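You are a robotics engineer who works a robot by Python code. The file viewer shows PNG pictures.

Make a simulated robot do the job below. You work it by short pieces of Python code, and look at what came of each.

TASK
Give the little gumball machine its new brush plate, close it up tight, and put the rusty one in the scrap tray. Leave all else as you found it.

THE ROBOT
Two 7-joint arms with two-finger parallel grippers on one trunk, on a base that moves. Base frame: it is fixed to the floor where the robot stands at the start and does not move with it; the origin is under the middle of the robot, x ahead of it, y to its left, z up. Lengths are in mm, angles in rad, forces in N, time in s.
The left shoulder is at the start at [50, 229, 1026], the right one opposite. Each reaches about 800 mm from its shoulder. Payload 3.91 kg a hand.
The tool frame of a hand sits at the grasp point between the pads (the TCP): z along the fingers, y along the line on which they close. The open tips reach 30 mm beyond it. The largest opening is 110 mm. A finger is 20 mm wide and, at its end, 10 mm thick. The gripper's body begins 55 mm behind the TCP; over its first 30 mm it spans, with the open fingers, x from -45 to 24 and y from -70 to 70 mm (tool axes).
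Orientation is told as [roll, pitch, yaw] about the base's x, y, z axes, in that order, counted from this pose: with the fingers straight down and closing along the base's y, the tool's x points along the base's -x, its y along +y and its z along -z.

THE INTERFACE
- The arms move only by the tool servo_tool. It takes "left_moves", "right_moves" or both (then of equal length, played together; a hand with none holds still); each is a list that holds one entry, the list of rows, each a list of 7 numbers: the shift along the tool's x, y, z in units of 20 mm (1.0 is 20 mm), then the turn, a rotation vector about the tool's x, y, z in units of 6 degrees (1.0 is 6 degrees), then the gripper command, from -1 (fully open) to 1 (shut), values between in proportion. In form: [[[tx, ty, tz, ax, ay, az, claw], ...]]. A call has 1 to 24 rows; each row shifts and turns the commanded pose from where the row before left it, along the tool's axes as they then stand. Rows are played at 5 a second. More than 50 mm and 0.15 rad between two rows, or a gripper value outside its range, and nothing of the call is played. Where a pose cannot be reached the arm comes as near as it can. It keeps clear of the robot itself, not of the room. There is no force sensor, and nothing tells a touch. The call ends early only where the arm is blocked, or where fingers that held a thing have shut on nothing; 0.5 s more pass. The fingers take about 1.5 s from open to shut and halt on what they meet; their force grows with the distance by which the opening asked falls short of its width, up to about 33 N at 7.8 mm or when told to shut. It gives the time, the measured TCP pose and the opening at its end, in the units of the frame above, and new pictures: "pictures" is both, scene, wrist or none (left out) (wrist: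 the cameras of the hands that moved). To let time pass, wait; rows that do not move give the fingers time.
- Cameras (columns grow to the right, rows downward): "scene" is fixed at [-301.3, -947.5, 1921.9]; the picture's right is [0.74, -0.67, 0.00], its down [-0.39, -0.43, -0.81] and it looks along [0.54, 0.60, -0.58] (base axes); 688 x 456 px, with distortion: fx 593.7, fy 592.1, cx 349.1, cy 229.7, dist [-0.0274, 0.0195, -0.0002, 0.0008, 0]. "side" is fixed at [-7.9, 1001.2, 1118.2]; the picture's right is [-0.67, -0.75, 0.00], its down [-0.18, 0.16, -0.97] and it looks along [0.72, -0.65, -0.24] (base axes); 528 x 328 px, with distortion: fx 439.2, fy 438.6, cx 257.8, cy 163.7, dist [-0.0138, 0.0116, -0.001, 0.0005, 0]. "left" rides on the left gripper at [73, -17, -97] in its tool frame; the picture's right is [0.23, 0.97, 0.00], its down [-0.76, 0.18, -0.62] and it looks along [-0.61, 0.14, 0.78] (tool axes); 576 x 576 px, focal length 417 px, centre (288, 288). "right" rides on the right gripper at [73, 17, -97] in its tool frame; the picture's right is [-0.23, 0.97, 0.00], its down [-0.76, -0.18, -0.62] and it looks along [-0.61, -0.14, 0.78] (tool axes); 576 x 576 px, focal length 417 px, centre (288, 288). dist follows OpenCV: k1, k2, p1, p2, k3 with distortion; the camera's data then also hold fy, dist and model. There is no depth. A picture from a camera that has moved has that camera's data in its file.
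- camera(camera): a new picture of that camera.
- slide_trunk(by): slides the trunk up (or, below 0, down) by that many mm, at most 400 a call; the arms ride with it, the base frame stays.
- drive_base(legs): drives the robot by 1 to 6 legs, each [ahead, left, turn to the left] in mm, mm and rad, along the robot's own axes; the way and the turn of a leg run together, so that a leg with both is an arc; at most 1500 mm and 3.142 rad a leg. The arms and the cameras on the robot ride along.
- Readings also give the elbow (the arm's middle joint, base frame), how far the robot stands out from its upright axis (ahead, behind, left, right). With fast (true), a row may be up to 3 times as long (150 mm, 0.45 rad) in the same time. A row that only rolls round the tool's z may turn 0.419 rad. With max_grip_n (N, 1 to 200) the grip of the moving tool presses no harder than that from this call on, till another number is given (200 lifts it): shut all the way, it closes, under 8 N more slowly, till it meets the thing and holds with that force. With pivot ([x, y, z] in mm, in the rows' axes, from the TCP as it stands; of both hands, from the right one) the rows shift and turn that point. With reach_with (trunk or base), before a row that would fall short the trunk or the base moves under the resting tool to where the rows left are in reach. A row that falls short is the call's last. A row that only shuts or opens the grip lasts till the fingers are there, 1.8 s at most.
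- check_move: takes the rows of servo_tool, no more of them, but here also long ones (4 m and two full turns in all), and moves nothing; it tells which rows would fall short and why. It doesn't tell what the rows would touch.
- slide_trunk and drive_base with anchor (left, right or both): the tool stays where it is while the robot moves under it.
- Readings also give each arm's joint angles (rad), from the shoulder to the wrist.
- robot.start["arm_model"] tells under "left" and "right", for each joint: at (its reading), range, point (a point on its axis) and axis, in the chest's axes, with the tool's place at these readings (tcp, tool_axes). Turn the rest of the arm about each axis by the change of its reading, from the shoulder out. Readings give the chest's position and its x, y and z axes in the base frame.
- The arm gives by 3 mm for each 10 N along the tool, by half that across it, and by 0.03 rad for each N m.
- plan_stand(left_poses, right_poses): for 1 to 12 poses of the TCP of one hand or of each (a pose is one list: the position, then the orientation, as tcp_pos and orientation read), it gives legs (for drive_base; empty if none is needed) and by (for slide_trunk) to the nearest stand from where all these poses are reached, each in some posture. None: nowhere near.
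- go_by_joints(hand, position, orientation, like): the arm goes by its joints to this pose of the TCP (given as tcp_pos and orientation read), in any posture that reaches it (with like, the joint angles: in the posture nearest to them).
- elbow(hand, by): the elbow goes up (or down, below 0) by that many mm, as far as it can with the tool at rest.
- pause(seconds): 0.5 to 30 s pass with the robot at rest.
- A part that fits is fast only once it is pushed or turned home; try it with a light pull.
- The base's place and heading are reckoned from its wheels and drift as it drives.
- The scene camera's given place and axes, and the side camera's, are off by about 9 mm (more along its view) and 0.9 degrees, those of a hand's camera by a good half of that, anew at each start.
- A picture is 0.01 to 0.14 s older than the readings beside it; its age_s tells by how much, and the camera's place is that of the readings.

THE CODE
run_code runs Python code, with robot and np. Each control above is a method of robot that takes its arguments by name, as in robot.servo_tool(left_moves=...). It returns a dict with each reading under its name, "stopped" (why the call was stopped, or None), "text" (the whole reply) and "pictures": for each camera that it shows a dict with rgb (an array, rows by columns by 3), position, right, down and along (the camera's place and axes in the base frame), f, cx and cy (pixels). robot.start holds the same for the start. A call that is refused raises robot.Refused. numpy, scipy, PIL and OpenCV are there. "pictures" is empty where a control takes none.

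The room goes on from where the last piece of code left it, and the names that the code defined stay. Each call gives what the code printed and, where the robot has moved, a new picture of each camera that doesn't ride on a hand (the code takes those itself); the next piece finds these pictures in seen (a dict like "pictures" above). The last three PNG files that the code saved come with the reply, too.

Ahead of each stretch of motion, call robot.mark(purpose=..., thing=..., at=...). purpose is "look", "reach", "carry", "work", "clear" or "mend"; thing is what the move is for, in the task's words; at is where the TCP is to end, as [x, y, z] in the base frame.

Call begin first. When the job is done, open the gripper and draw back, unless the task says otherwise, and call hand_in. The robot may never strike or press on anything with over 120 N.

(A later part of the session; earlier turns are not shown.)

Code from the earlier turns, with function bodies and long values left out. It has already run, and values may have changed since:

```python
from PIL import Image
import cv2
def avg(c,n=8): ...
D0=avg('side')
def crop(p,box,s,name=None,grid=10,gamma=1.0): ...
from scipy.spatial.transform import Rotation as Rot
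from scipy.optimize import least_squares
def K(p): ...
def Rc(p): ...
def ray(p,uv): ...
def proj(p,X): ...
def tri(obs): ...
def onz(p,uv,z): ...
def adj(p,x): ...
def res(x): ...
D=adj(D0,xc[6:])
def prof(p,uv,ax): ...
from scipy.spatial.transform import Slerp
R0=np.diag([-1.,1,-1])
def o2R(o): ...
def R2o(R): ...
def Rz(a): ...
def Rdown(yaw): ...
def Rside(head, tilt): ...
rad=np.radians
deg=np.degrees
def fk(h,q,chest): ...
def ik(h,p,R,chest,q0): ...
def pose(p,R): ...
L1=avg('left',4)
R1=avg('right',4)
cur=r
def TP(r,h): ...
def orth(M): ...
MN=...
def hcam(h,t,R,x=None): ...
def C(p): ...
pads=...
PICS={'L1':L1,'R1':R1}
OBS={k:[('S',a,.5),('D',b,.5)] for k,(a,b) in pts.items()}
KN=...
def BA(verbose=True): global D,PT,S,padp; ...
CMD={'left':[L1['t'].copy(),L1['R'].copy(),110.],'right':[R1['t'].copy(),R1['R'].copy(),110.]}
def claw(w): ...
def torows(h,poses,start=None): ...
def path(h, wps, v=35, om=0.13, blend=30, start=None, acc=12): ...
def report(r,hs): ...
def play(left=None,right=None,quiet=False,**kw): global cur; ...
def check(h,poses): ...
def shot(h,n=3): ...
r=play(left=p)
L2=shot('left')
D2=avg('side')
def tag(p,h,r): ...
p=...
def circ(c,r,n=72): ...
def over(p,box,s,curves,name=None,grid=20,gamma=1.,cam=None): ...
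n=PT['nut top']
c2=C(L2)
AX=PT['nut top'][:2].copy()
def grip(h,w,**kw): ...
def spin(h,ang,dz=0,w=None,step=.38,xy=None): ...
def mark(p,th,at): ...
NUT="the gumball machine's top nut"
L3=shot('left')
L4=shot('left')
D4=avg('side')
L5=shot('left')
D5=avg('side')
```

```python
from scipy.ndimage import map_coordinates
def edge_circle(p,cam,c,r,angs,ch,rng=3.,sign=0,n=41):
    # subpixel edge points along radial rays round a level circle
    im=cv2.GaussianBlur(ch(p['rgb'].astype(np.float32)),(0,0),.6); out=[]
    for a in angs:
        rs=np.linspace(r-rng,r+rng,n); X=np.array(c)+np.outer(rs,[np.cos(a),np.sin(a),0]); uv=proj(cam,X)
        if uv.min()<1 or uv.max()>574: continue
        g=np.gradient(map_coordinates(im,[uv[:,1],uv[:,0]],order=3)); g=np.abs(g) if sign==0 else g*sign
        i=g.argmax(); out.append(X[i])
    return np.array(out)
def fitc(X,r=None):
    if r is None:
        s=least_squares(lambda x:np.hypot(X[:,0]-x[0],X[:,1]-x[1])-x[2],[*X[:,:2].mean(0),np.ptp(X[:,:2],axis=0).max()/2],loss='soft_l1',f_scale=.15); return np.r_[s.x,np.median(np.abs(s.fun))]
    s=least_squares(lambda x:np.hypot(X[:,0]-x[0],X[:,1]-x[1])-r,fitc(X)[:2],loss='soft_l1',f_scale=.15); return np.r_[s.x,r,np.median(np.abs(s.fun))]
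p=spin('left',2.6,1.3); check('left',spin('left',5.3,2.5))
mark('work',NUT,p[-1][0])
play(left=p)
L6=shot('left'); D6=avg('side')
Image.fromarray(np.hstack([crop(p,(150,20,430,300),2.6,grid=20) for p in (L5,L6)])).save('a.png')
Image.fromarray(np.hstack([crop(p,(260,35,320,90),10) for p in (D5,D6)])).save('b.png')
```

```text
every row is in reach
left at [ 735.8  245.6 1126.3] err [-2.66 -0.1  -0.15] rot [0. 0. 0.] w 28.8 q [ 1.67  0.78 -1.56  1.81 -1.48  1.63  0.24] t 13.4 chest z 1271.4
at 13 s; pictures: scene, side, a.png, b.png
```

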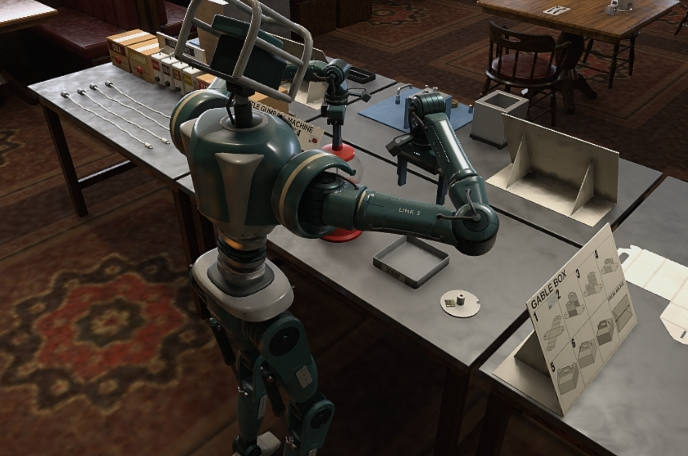

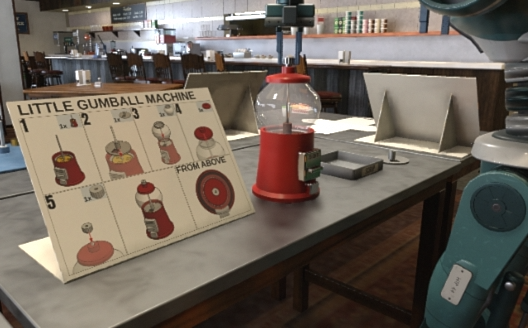

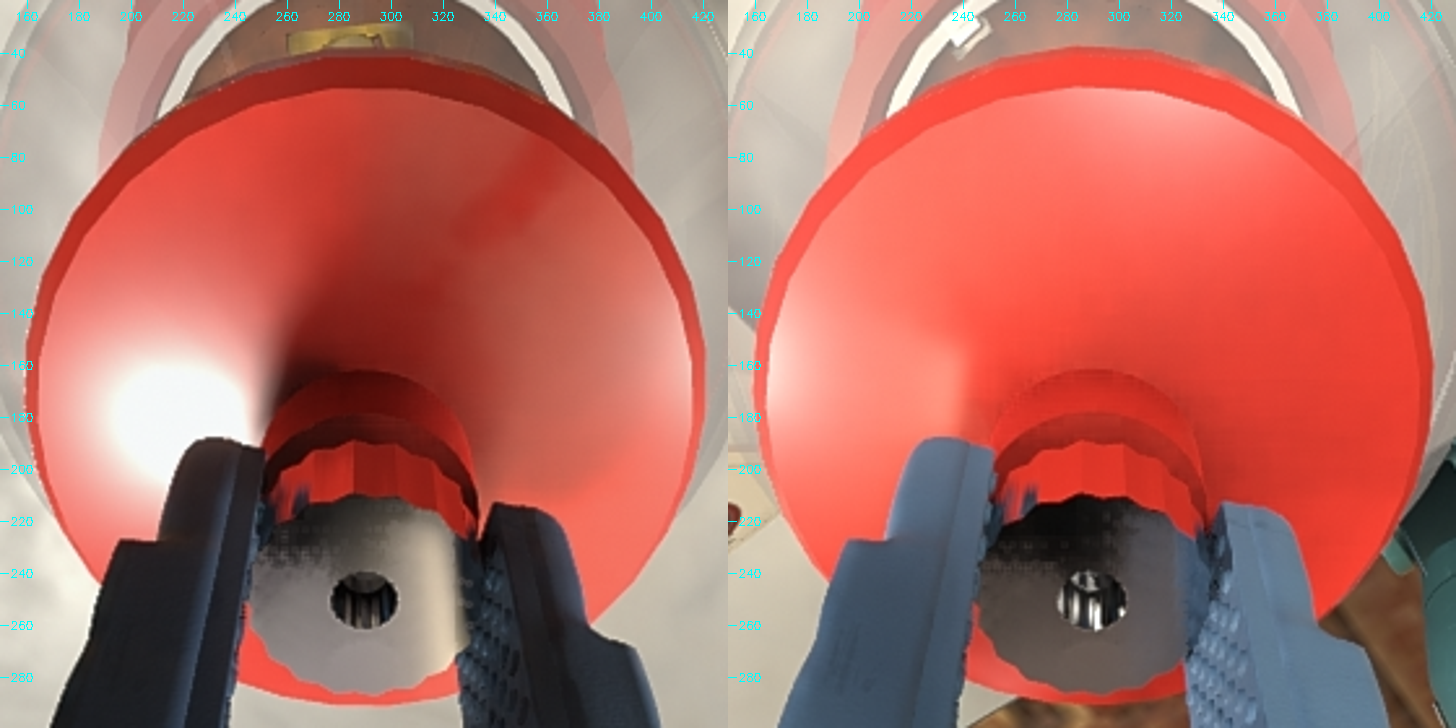

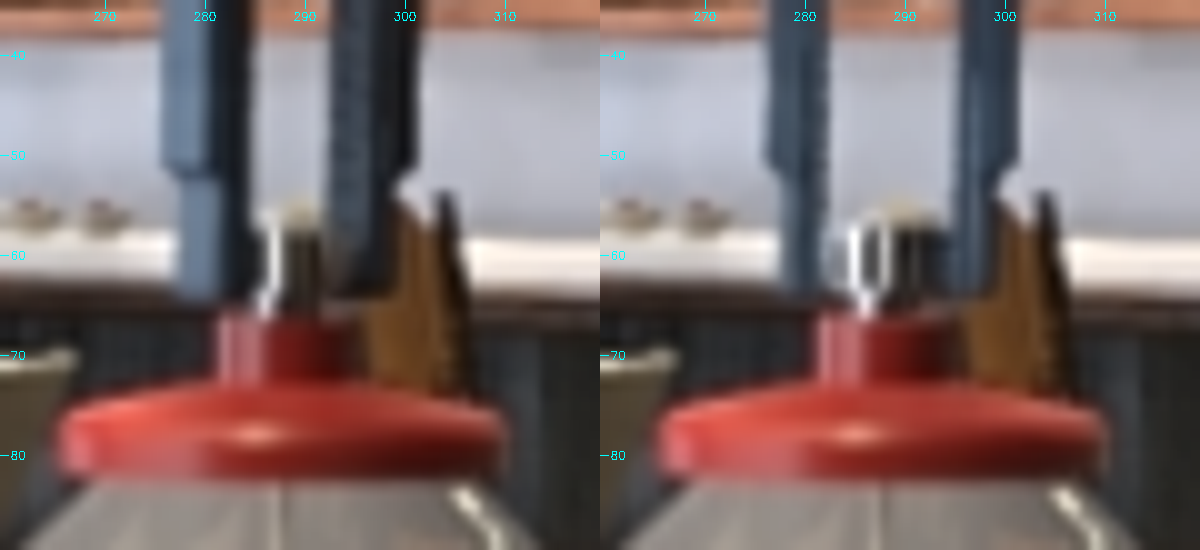

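```python
p=spin('left',2.6,0.0); check('left',p)
mark('work',NUT,p[-1][0])
r=play(left=p); print([l for l in r['text'].split('\n') if 'allow' in l])
L7=shot('left'); D7=avg('side')
Image.fromarray(np.hstack([crop(p,(235,150,345,300),4.5,grid=10,gamma=.7) for p in (L4,L6,L7)])).save('a.png')
Image.fromarray(np.hstack([crop(p,(265,40,315,90),10) for p in (D4,D6,D7)])).save('b.png')
red=lambda a:(a[...,0]-a[...,1])/(a[...,0]+a[...,1]+20)
gray=lambda a:a.mean(2)
def lidfit(p,z=-59.):
    cam=hcam('left',np.zeros(3),R0)
    X=edge_circle(p,cam,[0,0,-49],16,rad(np.arange(150,240,4)),lambda a:a[...,0]+a[...,1],rng=2)
    return fitc(X,16)
for p in (L3,L4,L5,L6,L7): print(lidfit(p),p['t_read'],p['t_cam'])
```

```text
every row is in reach
left at [ 736.   245.3 1126.8] err [-2.46 -0.4   0.35] rot [-0.17 -0.04  0.07] w 28.8 q [ 1.73  0.78 -1.63  1.81 -1.45  1.59  2.84] t 15.4 chest z 1271.5
["left joints allow a turn about the tool's z of: [5.76, -0.175]"]
[ 0.13 -0.54 16.    0.06] [ 737.7  246.8 1124.5] [ 737.12  245.05 1125.92]
[ 0.27  0.23 16.    0.06] [ 737.3  246.4 1124.3] [ 736.74  244.73 1125.79]
[ 0.32 -0.23 16.    0.08] [ 737.3  246.5 1124.4] [ 737.24  245.46 1125.54]
[ 0.15  0.04 16.    0.05] [ 735.8  245.6 1126.3] [ 737.83  246.27 1124.95]
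[-0.07 -0.07 16.    0.08] [ 736.   245.3 1126.8] [ 736.48  245.63 1126.32]
at 15 s; pictures: scene, side, a.png, b.png
```

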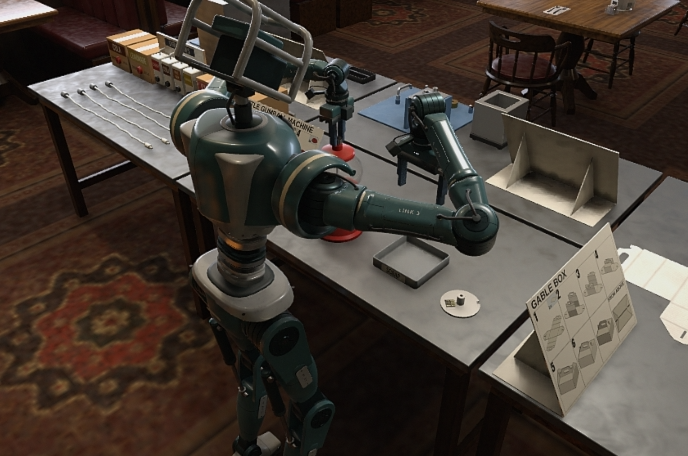

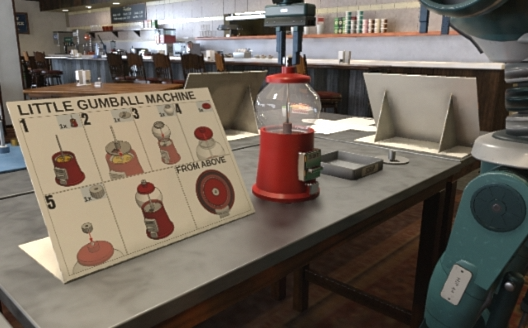

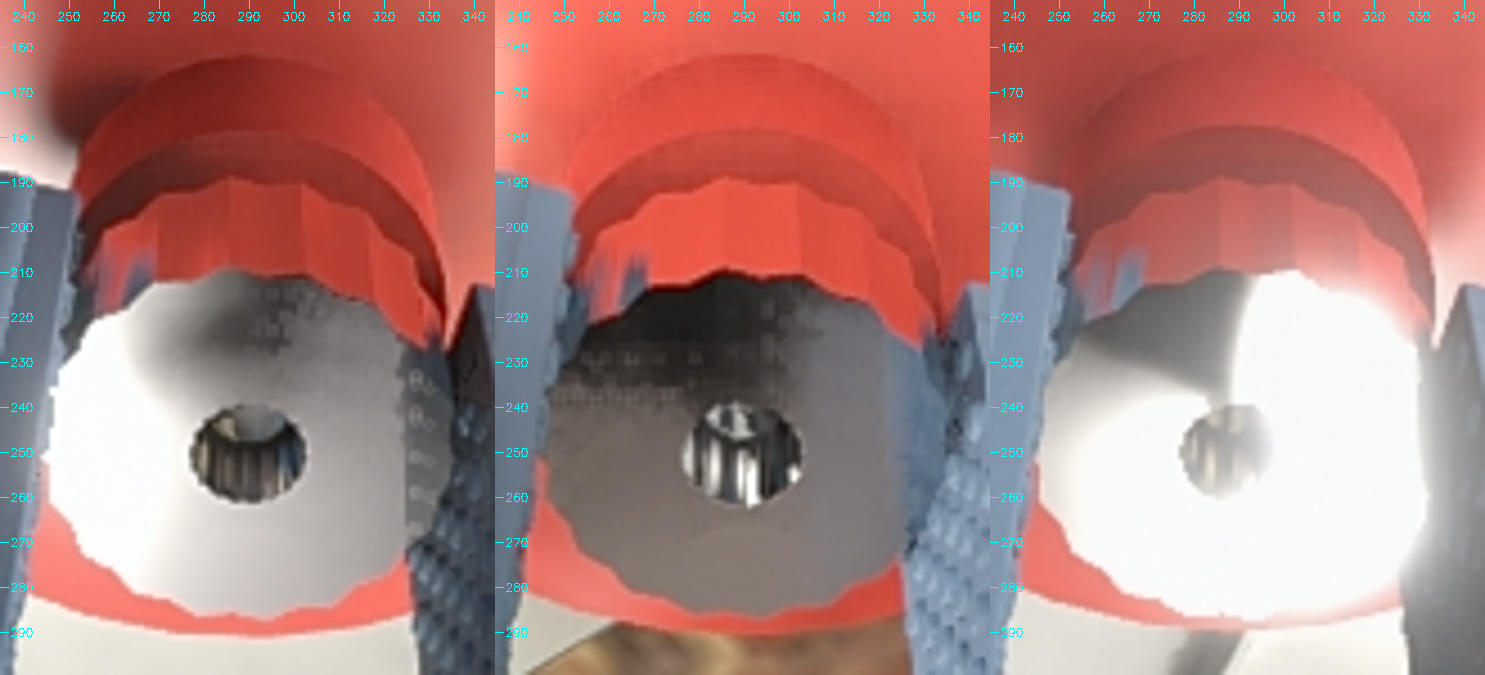

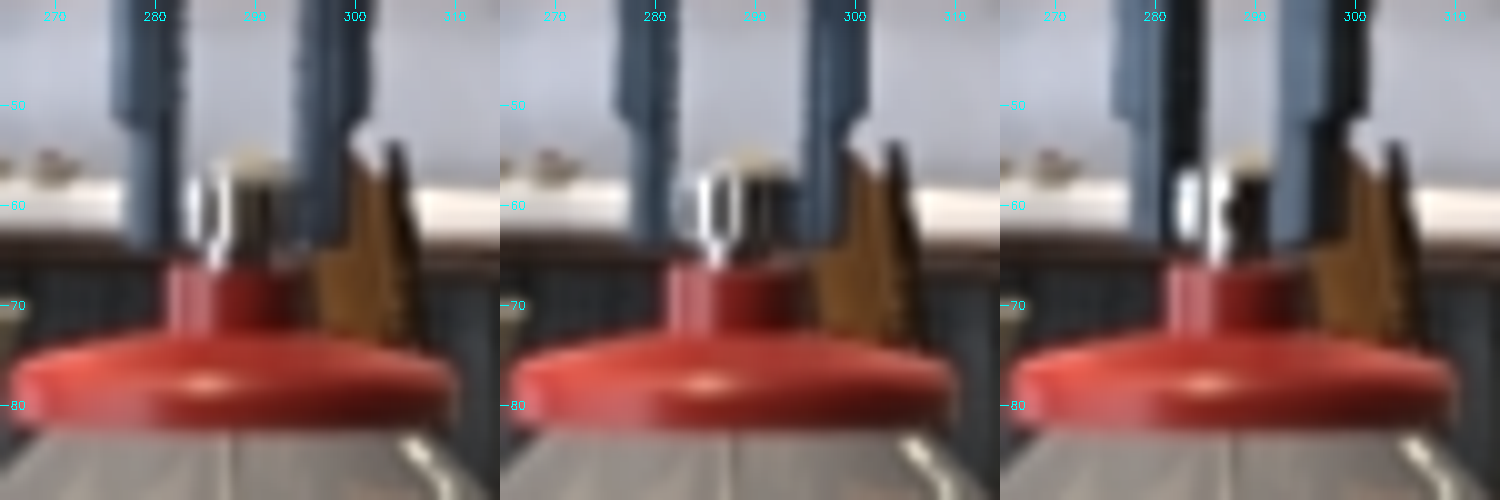

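```python
HC=lambda h='left':hcam(h,np.zeros(3),R0)
def nutfit(p):
    X=edge_circle(p,HC(),[0,0,-15.5],14.4,rad(np.arange(-30,60,3)),red,rng=2,sign=1); return fitc(X,14.4)
def spin(h,ang,dz=0,w=None,step=.415,xy=None):
    t,R,w0=CMD[h]; w=w0 if w is None else w; n=1
    while True:
        s_=np.array([min(step,.22*(i+1),.22*(n-i)) for i in range(n)])
        if s_.sum()>=abs(ang): break
        n+=1
    d=np.array([0,0,dz],float)
    if xy is not None: d[:2]=np.array(xy)-t[:2]
    return [(t+d*k,Rz(ang*k)@R,w) for k in np.cumsum(s_)/s_.sum()]
turned=5.55; LOG=[]
def stroke(pull=1.6):
    global turned
    z=1125+turned/2/np.pi
    mark('work',NUT,[*AX,z+.9+pull])
    t,R,_=CMD['left']
    play(left=[(t,R,40)]+spin('left',-5.55,z-t[2],w=40)); a=shot('left')
    t,R,_=CMD['left']
    play(left=[(t,R,0)]+spin('left',5.55,.9+pull,w=0)); b=shot('left'); turned+=5.55
    for p in (a,b): print('lid',lidfit(p),'nut',nutfit(p),p['t_cam'])
    LOG.append((a,b)); return a,b
print(nutfit(L4),nutfit(L7))
a,b=stroke(); D8=avg('side')
Image.fromarray(np.hstack([crop(p,(235,150,345,300),4.5,grid=10,gamma=.7) for p in (a,L7,b)])).save('a.png')
Image.fromarray(np.hstack([crop(p,(265,40,315,90),10) for p in (D4,D7,D8)])).save('b.png')
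```

```text
[ 0.83  0.16 14.4   0.19] [ 1.05  1.26 14.4   0.24]
left at [ 738.2  245.5 1125.9] err [-0.26 -0.2   0.02] rot [ 0.    0.   -0.17] w 39.8 q [ 1.62  0.77 -1.49  1.8  -1.51  1.67 -2.71] t 19.3 chest z 1270.4
left at [ 738.3  244.9 1126.8] err [-0.16 -0.8  -1.58] rot [-0.25  0.06  0.07] w 29.1 q [ 1.75  0.77 -1.66  1.81 -1.43  1.57  2.84] t 23.1 chest z 1271.1
lid [-1.28 -0.64 16.    0.09] nut [-0.56 -0.54 14.4   0.19] [ 737.27  245.6  1126.61]
lid [-1.74 -0.08 16.    0.07] nut [-0.31  0.98 14.4   0.35] [ 737.44  244.16 1128.29]
at 23 s; pictures: scene, side, a.png, b.png
```

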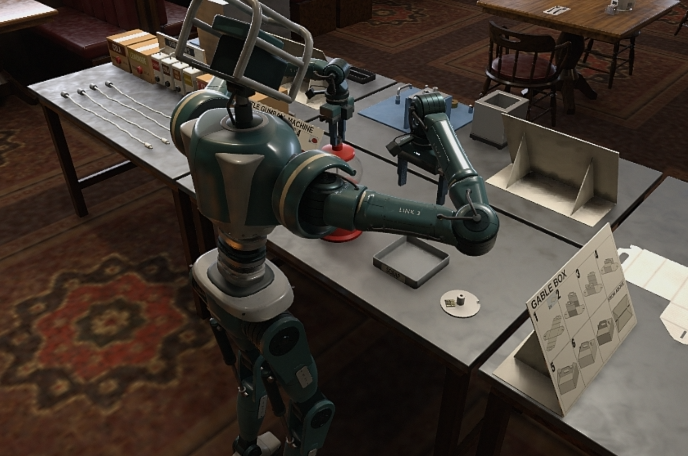

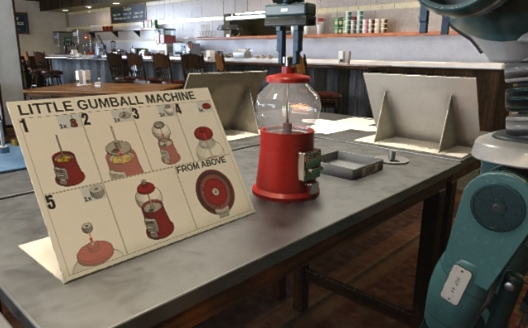

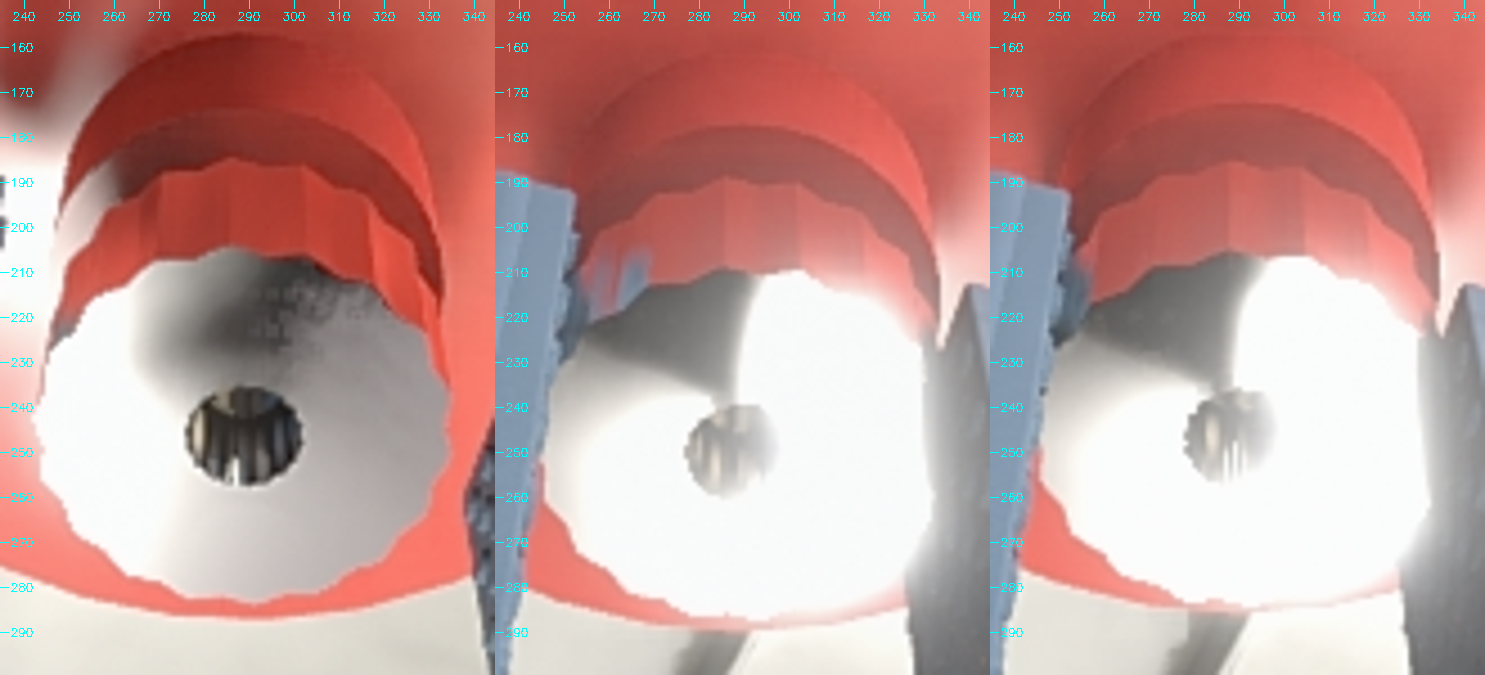

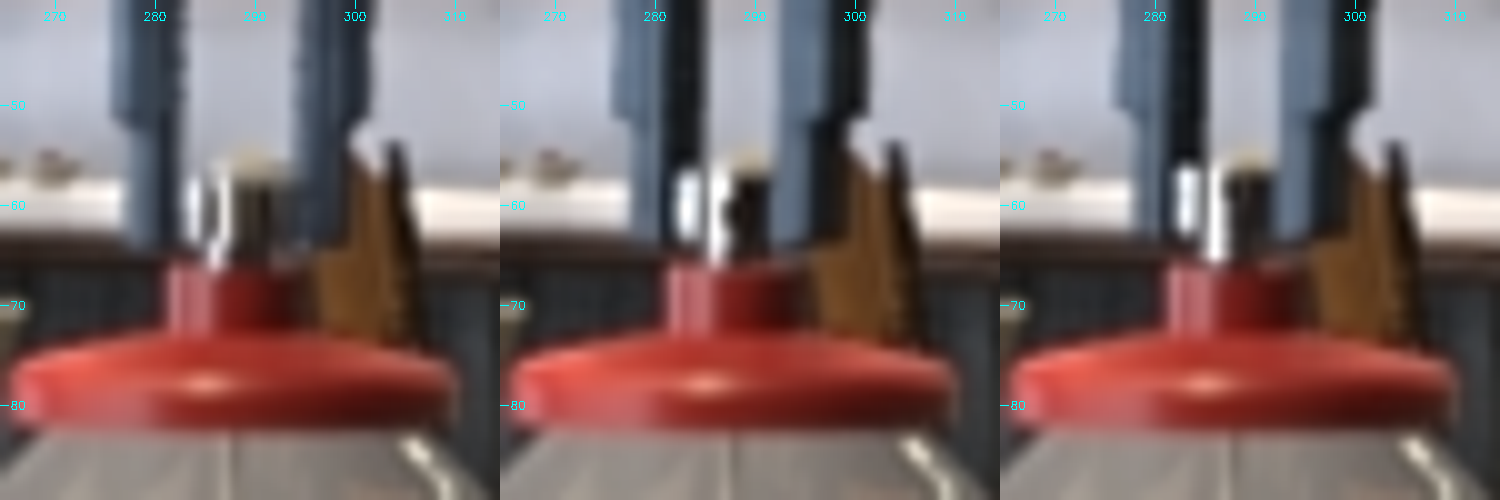

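```python
AX=np.array([737.2,245.6])
for i in range(2):
    a,b=stroke(2.4)
    gap=lambda p:nutfit(p)[0]-lidfit(p)[0]
    rise=(gap(b)-gap(LOG[-2][1]))/.4
    print('turns',turned/2/np.pi,'rise',rise)
    if rise>1.6 or cur['left_tcp_pos'][2]-CMD['left'][0][2]>-1.0: break
D8=avg('side')
Image.fromarray(np.hstack([crop(p,(235,150,345,300),4.5,grid=10,gamma=.7) for p in (a,LOG[-2][1],b)])).save('a.png')
Image.fromarray(np.hstack([crop(p,(265,40,315,90),10) for p in (D4,D7,D8)])).save('b.png')
```

```text
left at [ 737.3  246.3 1129.5] err [-1.16  0.6   2.73] rot [ 0.09 -0.06 -0.17] w 39.9 q [ 1.62  0.77 -1.49  1.81 -1.51  1.67 -2.71] t 27.0 chest z 1271.0
left at [ 736.5  245.  1128.2] err [-1.96 -0.7  -1.87] rot [-0.12  0.03  0.18] w 28.8 q [ 1.74  0.78 -1.64  1.81 -1.44  1.59  2.84] t 30.9 chest z 1269.4
lid [-1.02 -1.07 16.    0.09] nut [-0.   -0.92 14.4   0.15] [ 738.55  246.41 1127.46]
lid [-1.39 -0.28 16.    0.07] nut [ 0.35  1.12 14.4   0.42] [ 738.02  244.23 1128.4 ]
turns 2.6499298024800573 rise 0.7723663302169315
left at [ 737.8  245.4 1126.5] err [-0.66 -0.3  -1.15] rot [-0.09  0.06 -0.17] w 39.9 q [ 1.63  0.77 -1.5   1.81 -1.5   1.66 -2.71] t 34.9 chest z 1271.1
left at [ 735.7  242.4 1128.2] err [-2.76 -3.3  -2.75] rot [-0.1   0.15  0.07] w 28.5 q [ 1.74  0.77 -1.64  1.81 -1.44  1.59  2.84] t 39.0 chest z 1270.4
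lid [-1.26 -0.7  16.    0.09] nut [ 0.51 -0.39 14.4   0.25] [ 738.85  246.23 1127.21]
lid [-1.5  -0.11 16.    0.13] nut [ 1.03  0.33 14.4   0.26] [ 737.29  245.15 1128.67]
turns 3.5332397366400765 rise 1.983882515446218
at 39 s; pictures: scene, side, a.png, b.png
```

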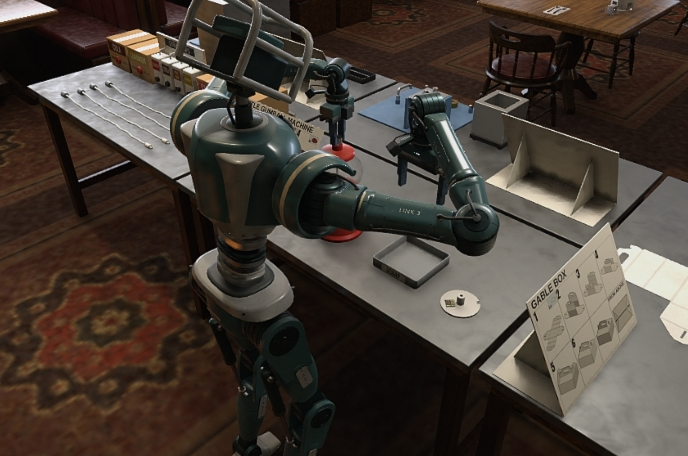

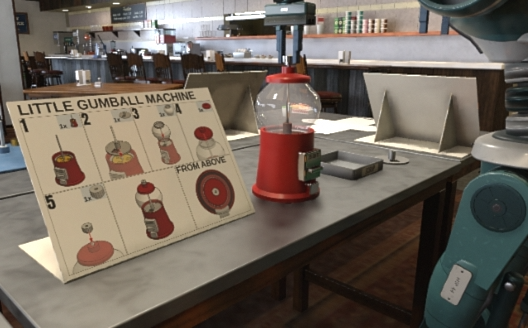

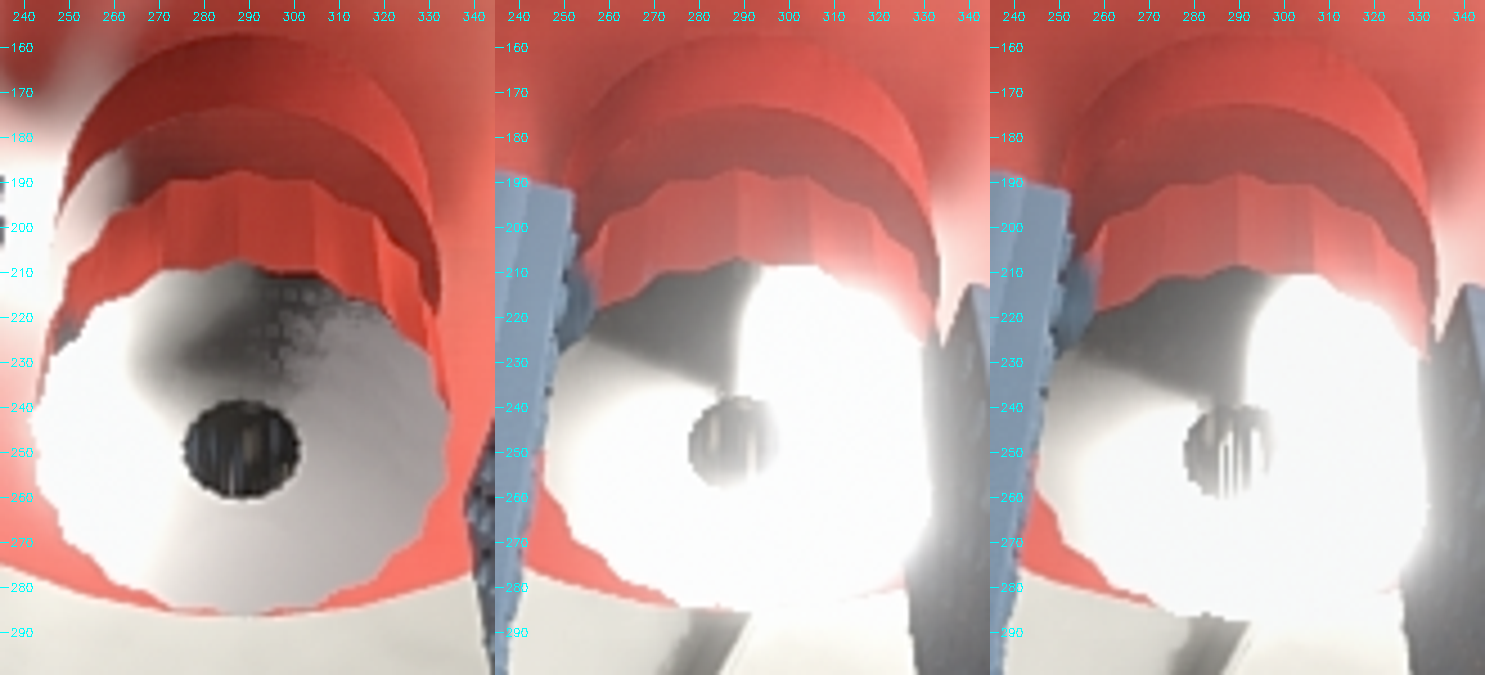

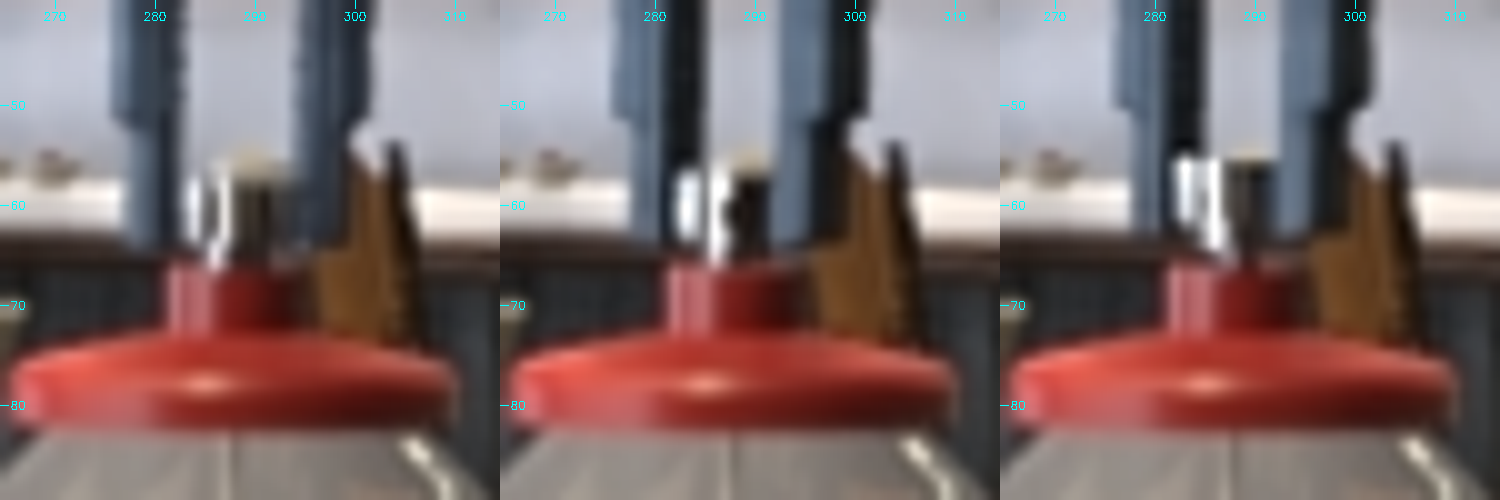

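```python
def shift(a,b,box):
    A=cv2.cvtColor(a['rgb'][box[1]:box[3],box[0]:box[2]],cv2.COLOR_RGB2GRAY).astype(np.float32);B=cv2.cvtColor(b['rgb'][box[1]:box[3],box[0]:box[2]],cv2.COLOR_RGB2GRAY).astype(np.float32)
    c,W=cv2.findTransformECC(A,B,np.eye(2,3,dtype=np.float32),cv2.MOTION_TRANSLATION,(3,100,1e-6),None,1); return W[:,2],round(c,4)
print('machine shift px',shift(D0,D8,(248,140,275,205)),shift(D0,D8,(294,146,325,198)))
def stroke(pull=2.0):
    global turned
    z=1125+turned/2/np.pi
    mark('work',NUT,[*AX,z+.9+pull])
    t,R,_=CMD['left']
    play(left=[(t-[0,0,1.5],R,40)]+spin('left',-5.55,z-t[2],w=40,xy=AX)); a=shot('left')
    t,R,_=CMD['left']
    play(left=[(t,R,0)]+spin('left',5.55,.9+pull,w=0)); b=shot('left'); turned+=5.55
    for p in (a,b): print('lid',lidfit(p),'nut',nutfit(p),p['t_cam'])
    LOG.append((a,b)); return a,b
AX=np.array([737.4,245.4])
a,b=stroke(); D9=avg('side')
print('hand shift px',shift(D7,D8,(272,26,304,52)),shift(D8,D9,(272,26,304,52)))
Image.fromarray(np.hstack([crop(p,(235,150,345,300),4.5,grid=10,gamma=.7) for p in (a,LOG[-2][1],b)])).save('a.png')
Image.fromarray(np.hstack([crop(p,(265,15,315,90),10) for p in (D7,D8,D9)])).save('b.png')
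```

```text
machine shift px (array([ 0.01, -0.02], dtype=float32), 0.9994) (array([-0.02,  0.01], dtype=float32), 0.9934)
left at [ 735.8  242.7 1128. ] err [-1.6  -2.7  -0.53] rot [-0.02 -0.13 -0.34] w 39.8 q [ 1.61  0.77 -1.48  1.81 -1.51  1.68 -2.71] t 42.6 chest z 1272.0
left at [ 736.4  244.8 1129.4] err [-1.   -0.6  -2.03] rot [-0.03 -0.12  0.07] w 29.0 q [ 1.73  0.78 -1.63  1.81 -1.45  1.6   2.84] t 46.6 chest z 1273.2
lid [-1.09  0.08 16.    0.09] nut [ 0.43 -0.63 14.4   1.06] [ 736.01  245.52 1127.54]
lid [-1.41 -0.13 16.    0.14] nut [ 1.05 -1.24 14.4   0.55] [ 737.92  245.98 1130.93]
hand shift px (array([ 0.1, -0.2], dtype=float32), 0.9837) (array([ 0.06, -0.31], dtype=float32), 0.9901)
at 47 s; pictures: scene, side, a.png, b.png
```

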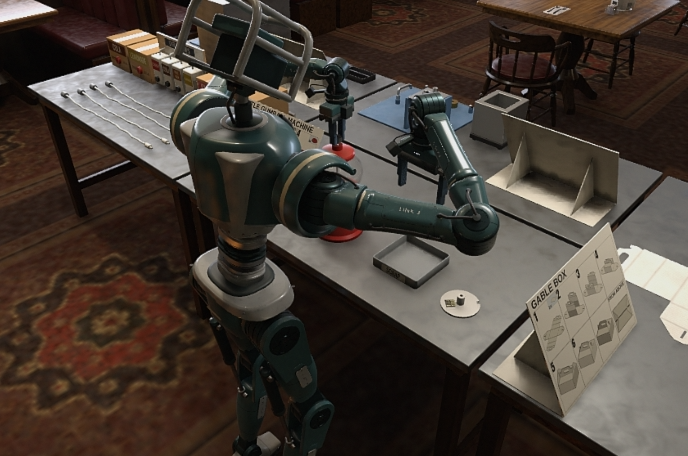

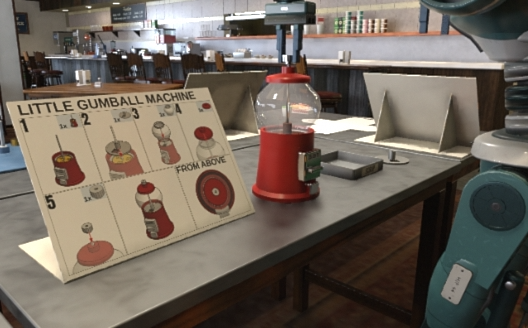

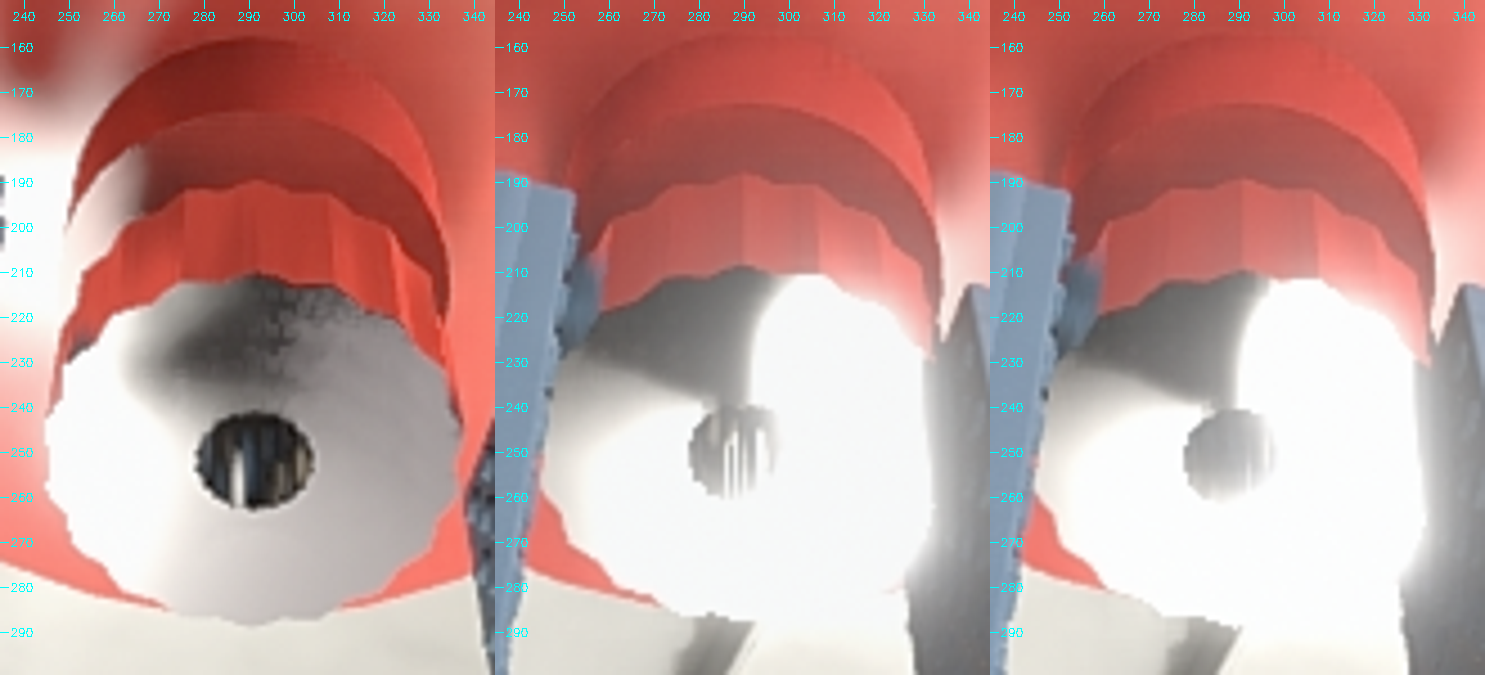

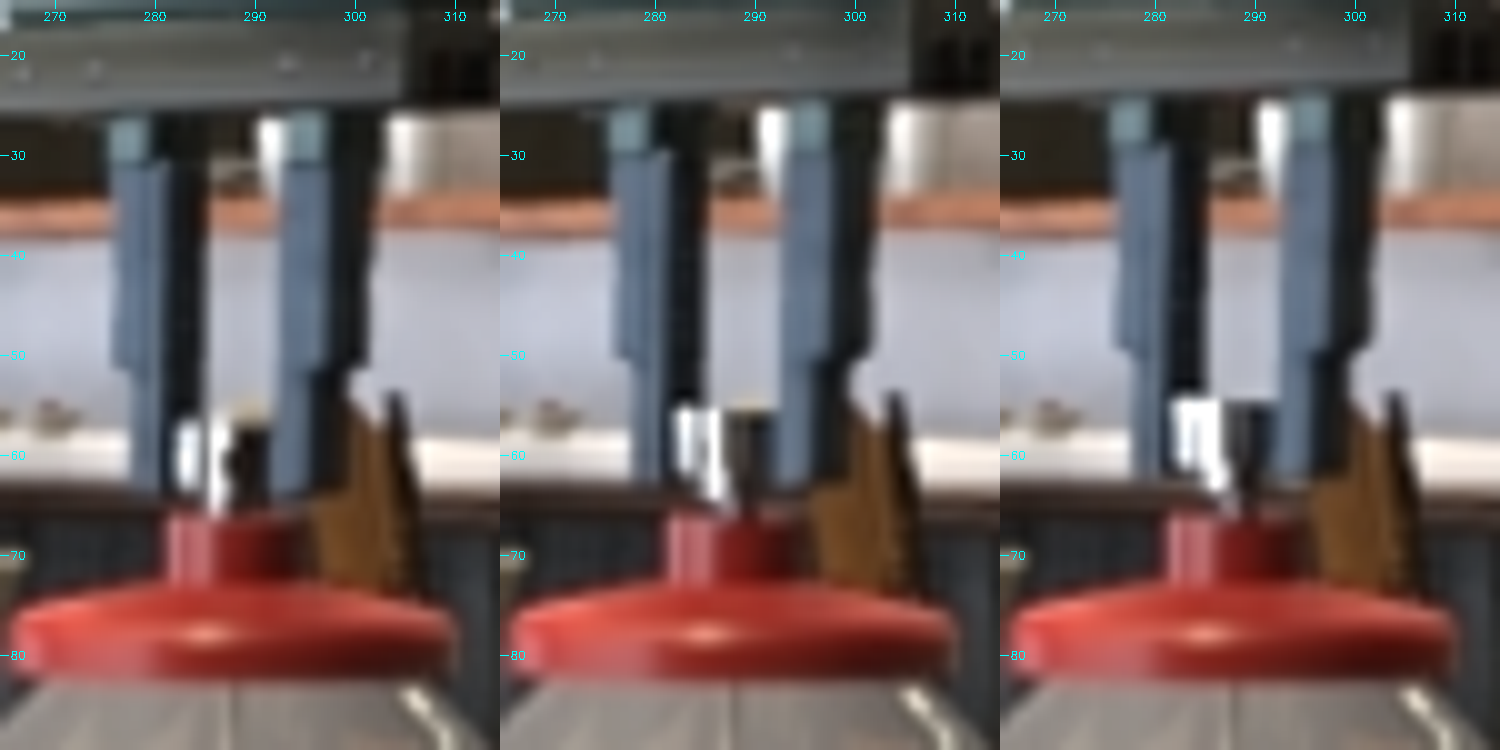

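```python
def handv(d):
    out=[]
    for u0,u1,v0,v1 in [(267,274,8,30)]:
        g=d['rgb'][v0:v1,u0:u1].astype(float).mean((1,2)); dg=-np.diff(g); i=dg.argmax(); w=np.clip(dg[i-1:i+2],0,None)
        out.append(v0+.5+i-1+(w*np.arange(3)).sum()/w.sum())
    return out[0]
print([handv(d) for d in (D7,D8,D9)])
prev=D9
for i in range(4):
    a,b=stroke(2.2); d=avg('side',10)
    rise=(handv(prev)-handv(d))*2.2; dl=lidfit(b)[0]-lidfit(LOG[-2][1])[0]; prev=d
    print('turns %.2f rise %.2f lid %.2f'%(turned/2/np.pi,rise,dl))
    if rise>1.8 or dl<-1.0: break
Image.fromarray(np.hstack([crop(p,(235,140,345,300),4.5,grid=10,gamma=.7) for p in (a,LOG[-2][1],b)])).save('a.png')
Image.fromarray(np.hstack([crop(p,(265,10,315,90),10) for p in (D8,D9,d)])).save('b.png')
```

```text
[np.float64(14.889353277606688), np.float64(14.036042573778422), np.float64(13.128625772705659)]
left at [ 736.7  246.2 1129.1] err [-0.7   0.8  -0.32] rot [-0.09  0.06 -0.23] w 39.7 q [ 1.62  0.78 -1.48  1.81 -1.51  1.68 -2.71] t 50.2 chest z 1272.1
left at [ 736.1  245.1 1131.1] err [-1.3  -0.3  -1.42] rot [ 0.03 -0.11  0.24] w 28.9 q [ 1.76  0.78 -1.66  1.81 -1.43  1.58  2.84] t 54.0 chest z 1271.8
lid [-0.77 -0.2  16.    0.11] nut [ 0.35  0.85 14.4   0.9 ] [ 737.52  246.25 1127.94]
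lid [-1.44 -0.23 16.    0.18] nut [ 1.36 -0.57 14.4   0.51] [ 736.05  246.82 1131.75]
turns 5.30 rise 1.10 lid -0.03
left at [ 736.5  244.4 1128.2] err [-0.9 -1.  -2.1] rot [ 0.    0.   -0.23] w 39.7 q [ 1.62  0.77 -1.49  1.81 -1.5   1.68 -2.71] t 57.5 chest z 1270.3
left at [ 736.6  245.  1131.5] err [-0.8 -0.4 -1.9] rot [0.22 0.05 0.3 ] w 28.6 q [ 1.75  0.77 -1.64  1.81 -1.43  1.6   2.85] t 61.4 chest z 1270.0
lid [-1.05  0.28 16.    0.1 ] nut [ 0.43 -2.21 14.4   0.42] [ 736.44  245.23 1128.53]
lid [-1.86 -0.37 16.    0.26] nut [ 1.48 -1.87 14.4   0.58] [ 736.24  245.5  1132.55]
turns 6.18 rise 1.73 lid -0.41
left at [ 736.3  246.  1128.4] err [-1.1   0.6  -2.78] rot [-0.09  0.06 -0.23] w 39.3 q [ 1.63  0.78 -1.5   1.81 -1.5   1.67 -2.71] t 65.0 chest z 1272.1
left at [ 736.5  244.6 1131. ] err [-0.9  -0.8  -3.28] rot [ 0.36 -0.03  0.24] w 28.7 q [ 1.76  0.77 -1.65  1.81 -1.43  1.59  2.84] t 69.1 chest z 1271.7
lid [-0.42  0.4  16.    0.07] nut [ 0.88 -2.25 14.4   0.67] [ 736.26  244.97 1128.1 ]
lid [-1.49 -0.53 16.    0.21] nut [-0.5   0.83 14.4   0.99] [ 736.85  245.18 1132.7 ]
turns 7.07 rise -1.74 lid 0.37
left at [ 736.6  244.7 1129.3] err [-0.8  -0.7  -2.77] rot [-0.21  0.   -0.17] w 39.6 q [ 1.62  0.77 -1.48  1.81 -1.51  1.68 -2.71] t 72.6 chest z 1269.4
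left at [ 736.2  246.  1129.9] err [-1.2   0.6  -5.27] rot [-0.1  -0.08  0.18] w 28.6 q [ 1.74  0.78 -1.64  1.81 -1.44  1.59  2.84] t 76.6 chest z 1270.7
lid [-1.25  0.34 16.    0.09] nut [ 0.18 -0.46 14.4   0.42] [ 737.57  245.54 1129.02]
lid [-1.54 -0.65 16.    0.17] nut [ 1.31 -0.26 14.4   0.45] [ 737.17  244.85 1131.77]
turns 7.95 rise -0.38 lid -0.05
at 77 s; pictures: scene, side, a.png, b.png
```

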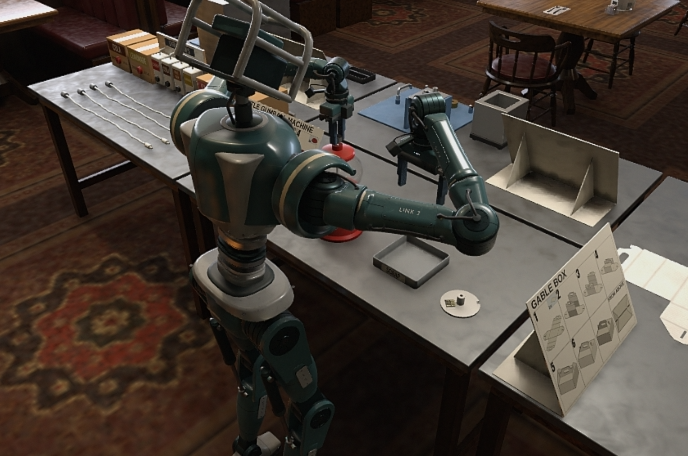

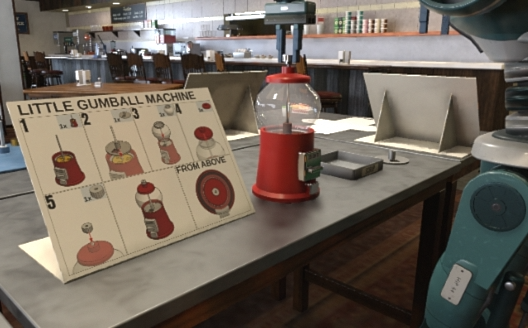

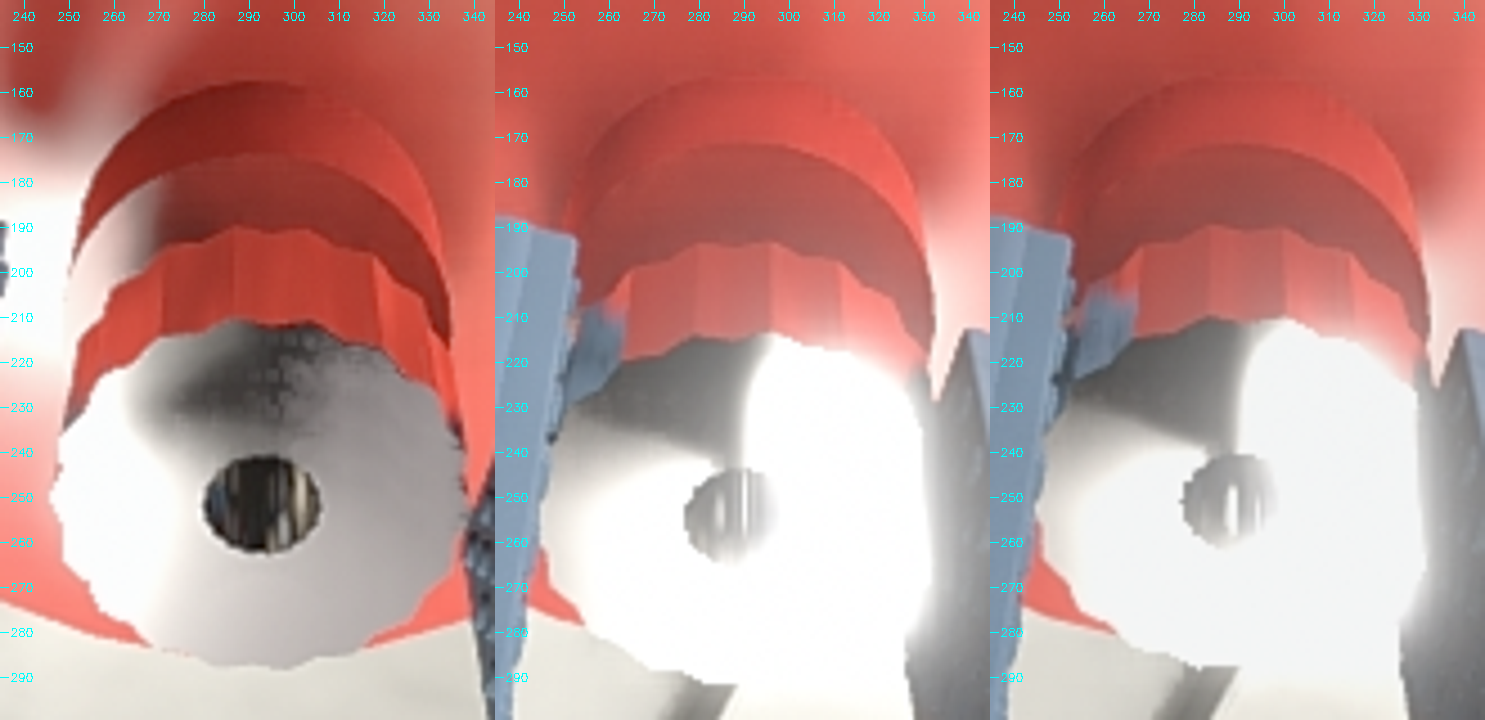

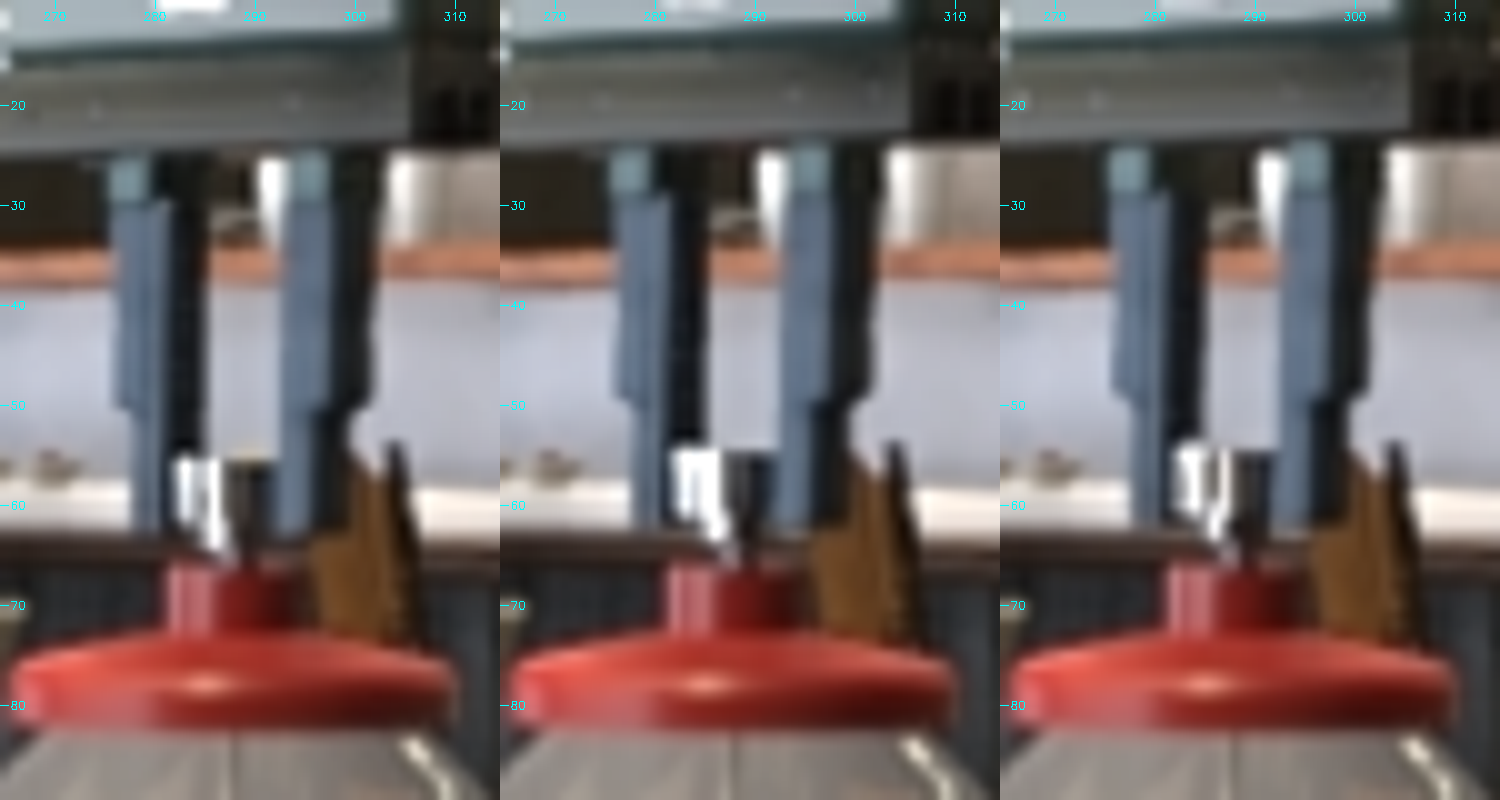

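```python
def sync(p,g=1.):
    h=p['hand']; m=(p['t_read']+p['t_cam'])/2; CMD[h][0]=CMD[h][0]+g*(m-CMD[h][0]); CMD[h][1]=orth((1-g*.6)*CMD[h][1]+g*.6*p['R']); p['t']=CMD[h][0].copy()
print(np.mean([[p['t_read'][:2],p['t_cam'][:2]] for p in [L4,L5,L6,L7]+[b for a,b in LOG[:3]]],0))
sync(b); CMD['left'][0][:2]=[736.9,245.3]; AX=np.array([736.9,245.3]); print(CMD['left'][0])
NUTREF=b
t=CMD['left'][0].copy()
mark('carry',NUT,[590,520,816])
play(left=path('left',[(t+[0,0,5],None,0)],v=3,acc=3))
d2=avg('side'); rise=(handv(d)-handv(d2))*2.2; print('rise',rise,shift(D0,d2,(294,146,325,198)))
if rise>3:
    play(left=path('left',[(t+[0,0,22],None,0)],v=10,acc=6))
L8=shot('left'); D10=avg('side'); print(L8['t_cam'])
crop(L8,(130,0,450,330),3,'a.png',grid=20)
Image.fromarray(np.hstack([crop(p,(265,10,315,90),10) for p in (d2,D10)])).save('b.png')
for n,uv in {'sheetBL':(65,283),'sheetBR':(255,212.5),'edge':(355,213.5),'edge3':(150,303)}.items(): print(n,onz(D,uv,782))
```

```text
[[736.7  245.16]
 [737.29 245.09]]
[ 736.9   245.3  1130.83]
left at [ 736.2  244.9 1137. ] err [-0.7  -0.4   1.17] rot [-0.05 -0.04 -0.04] w 28.6 q [ 1.75  0.77 -1.63  1.81 -1.43  1.6   2.84] t 77.2 chest z 1270.7
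rise 5.433360474535668 (array([-0.01, -0.01], dtype=float32), 0.9896)
clock: 78.5
left_tcp_pos: [735.6, 244.8, 1152.9]
left_orientation: [0.001, -0.002, -1.332]
left_width: 0.0
left_joint angles: [1.778, 0.77, -1.613, 1.798, -1.403, 1.635, 2.838]
left_elbow: [564.7, 488.4, 1322.7]
right_tcp_pos: [613.3, -195.7, 1205.4]
right_orientation: [0.001, 0.0, 0.001]
right_width: 110.0
right_joint angles: [1.429, 1.089, -0.932, 2.225, -1.295, 2.012, -1.965]
right_elbow: [491.8, -435.6, 1262.3]
left joints allow a turn about the tool's z of: [5.76, -0.175]
trunk travel left (down, up): [-492.0, 11.0]
robot x, y, heading: [283.4, 58.4, -0.005]
stands out: [513.0, 295.0, 492.0, 566.0]
chest position: [283.5, 59.7, 1270.7]
chest axes: [[1.0, 0.0023, 0.0], [-0.0023, 1.0, 0.0], [0.0, 0.0, 1.0]]
stopped in row 3 (left hand): the held thing left the tool; the commanded pose is now the measured one
left at [ 735.6  244.8 1152.9] err [-1.3  -0.5   0.07] rot [-0.05 -0.04 -0.04] w 0.0 q [ 1.78  0.77 -1.61  1.8  -1.4   1.64  2.84] t 78.5 chest z 1270.7
Traceback (most recent call last):
  File "code20", line 12, in <module>
    play(left=path('left',[(t+[0,0,22],None,0)],v=10,acc=6))
    ~~~~^^^^^^^^^^^^^^^^^^^^^^^^^^^^^^^^^^^^^^^^^^^^^^^^^^^^
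  File "code11", line 41, in play
    print(r['text']); report(r,d); raise RuntimeError('stopped: '+str(r['stopped']))
                                   ^^^^^^^^^^^^^^^^^^^^^^^^^^^^^^^^^^^^^^^^^^^^^^^^^
RuntimeError: stopped: stopped in row 3 (left hand): the held thing left the tool; the commanded pose is now the measured one
at 78 s; pictures: scene, side
```

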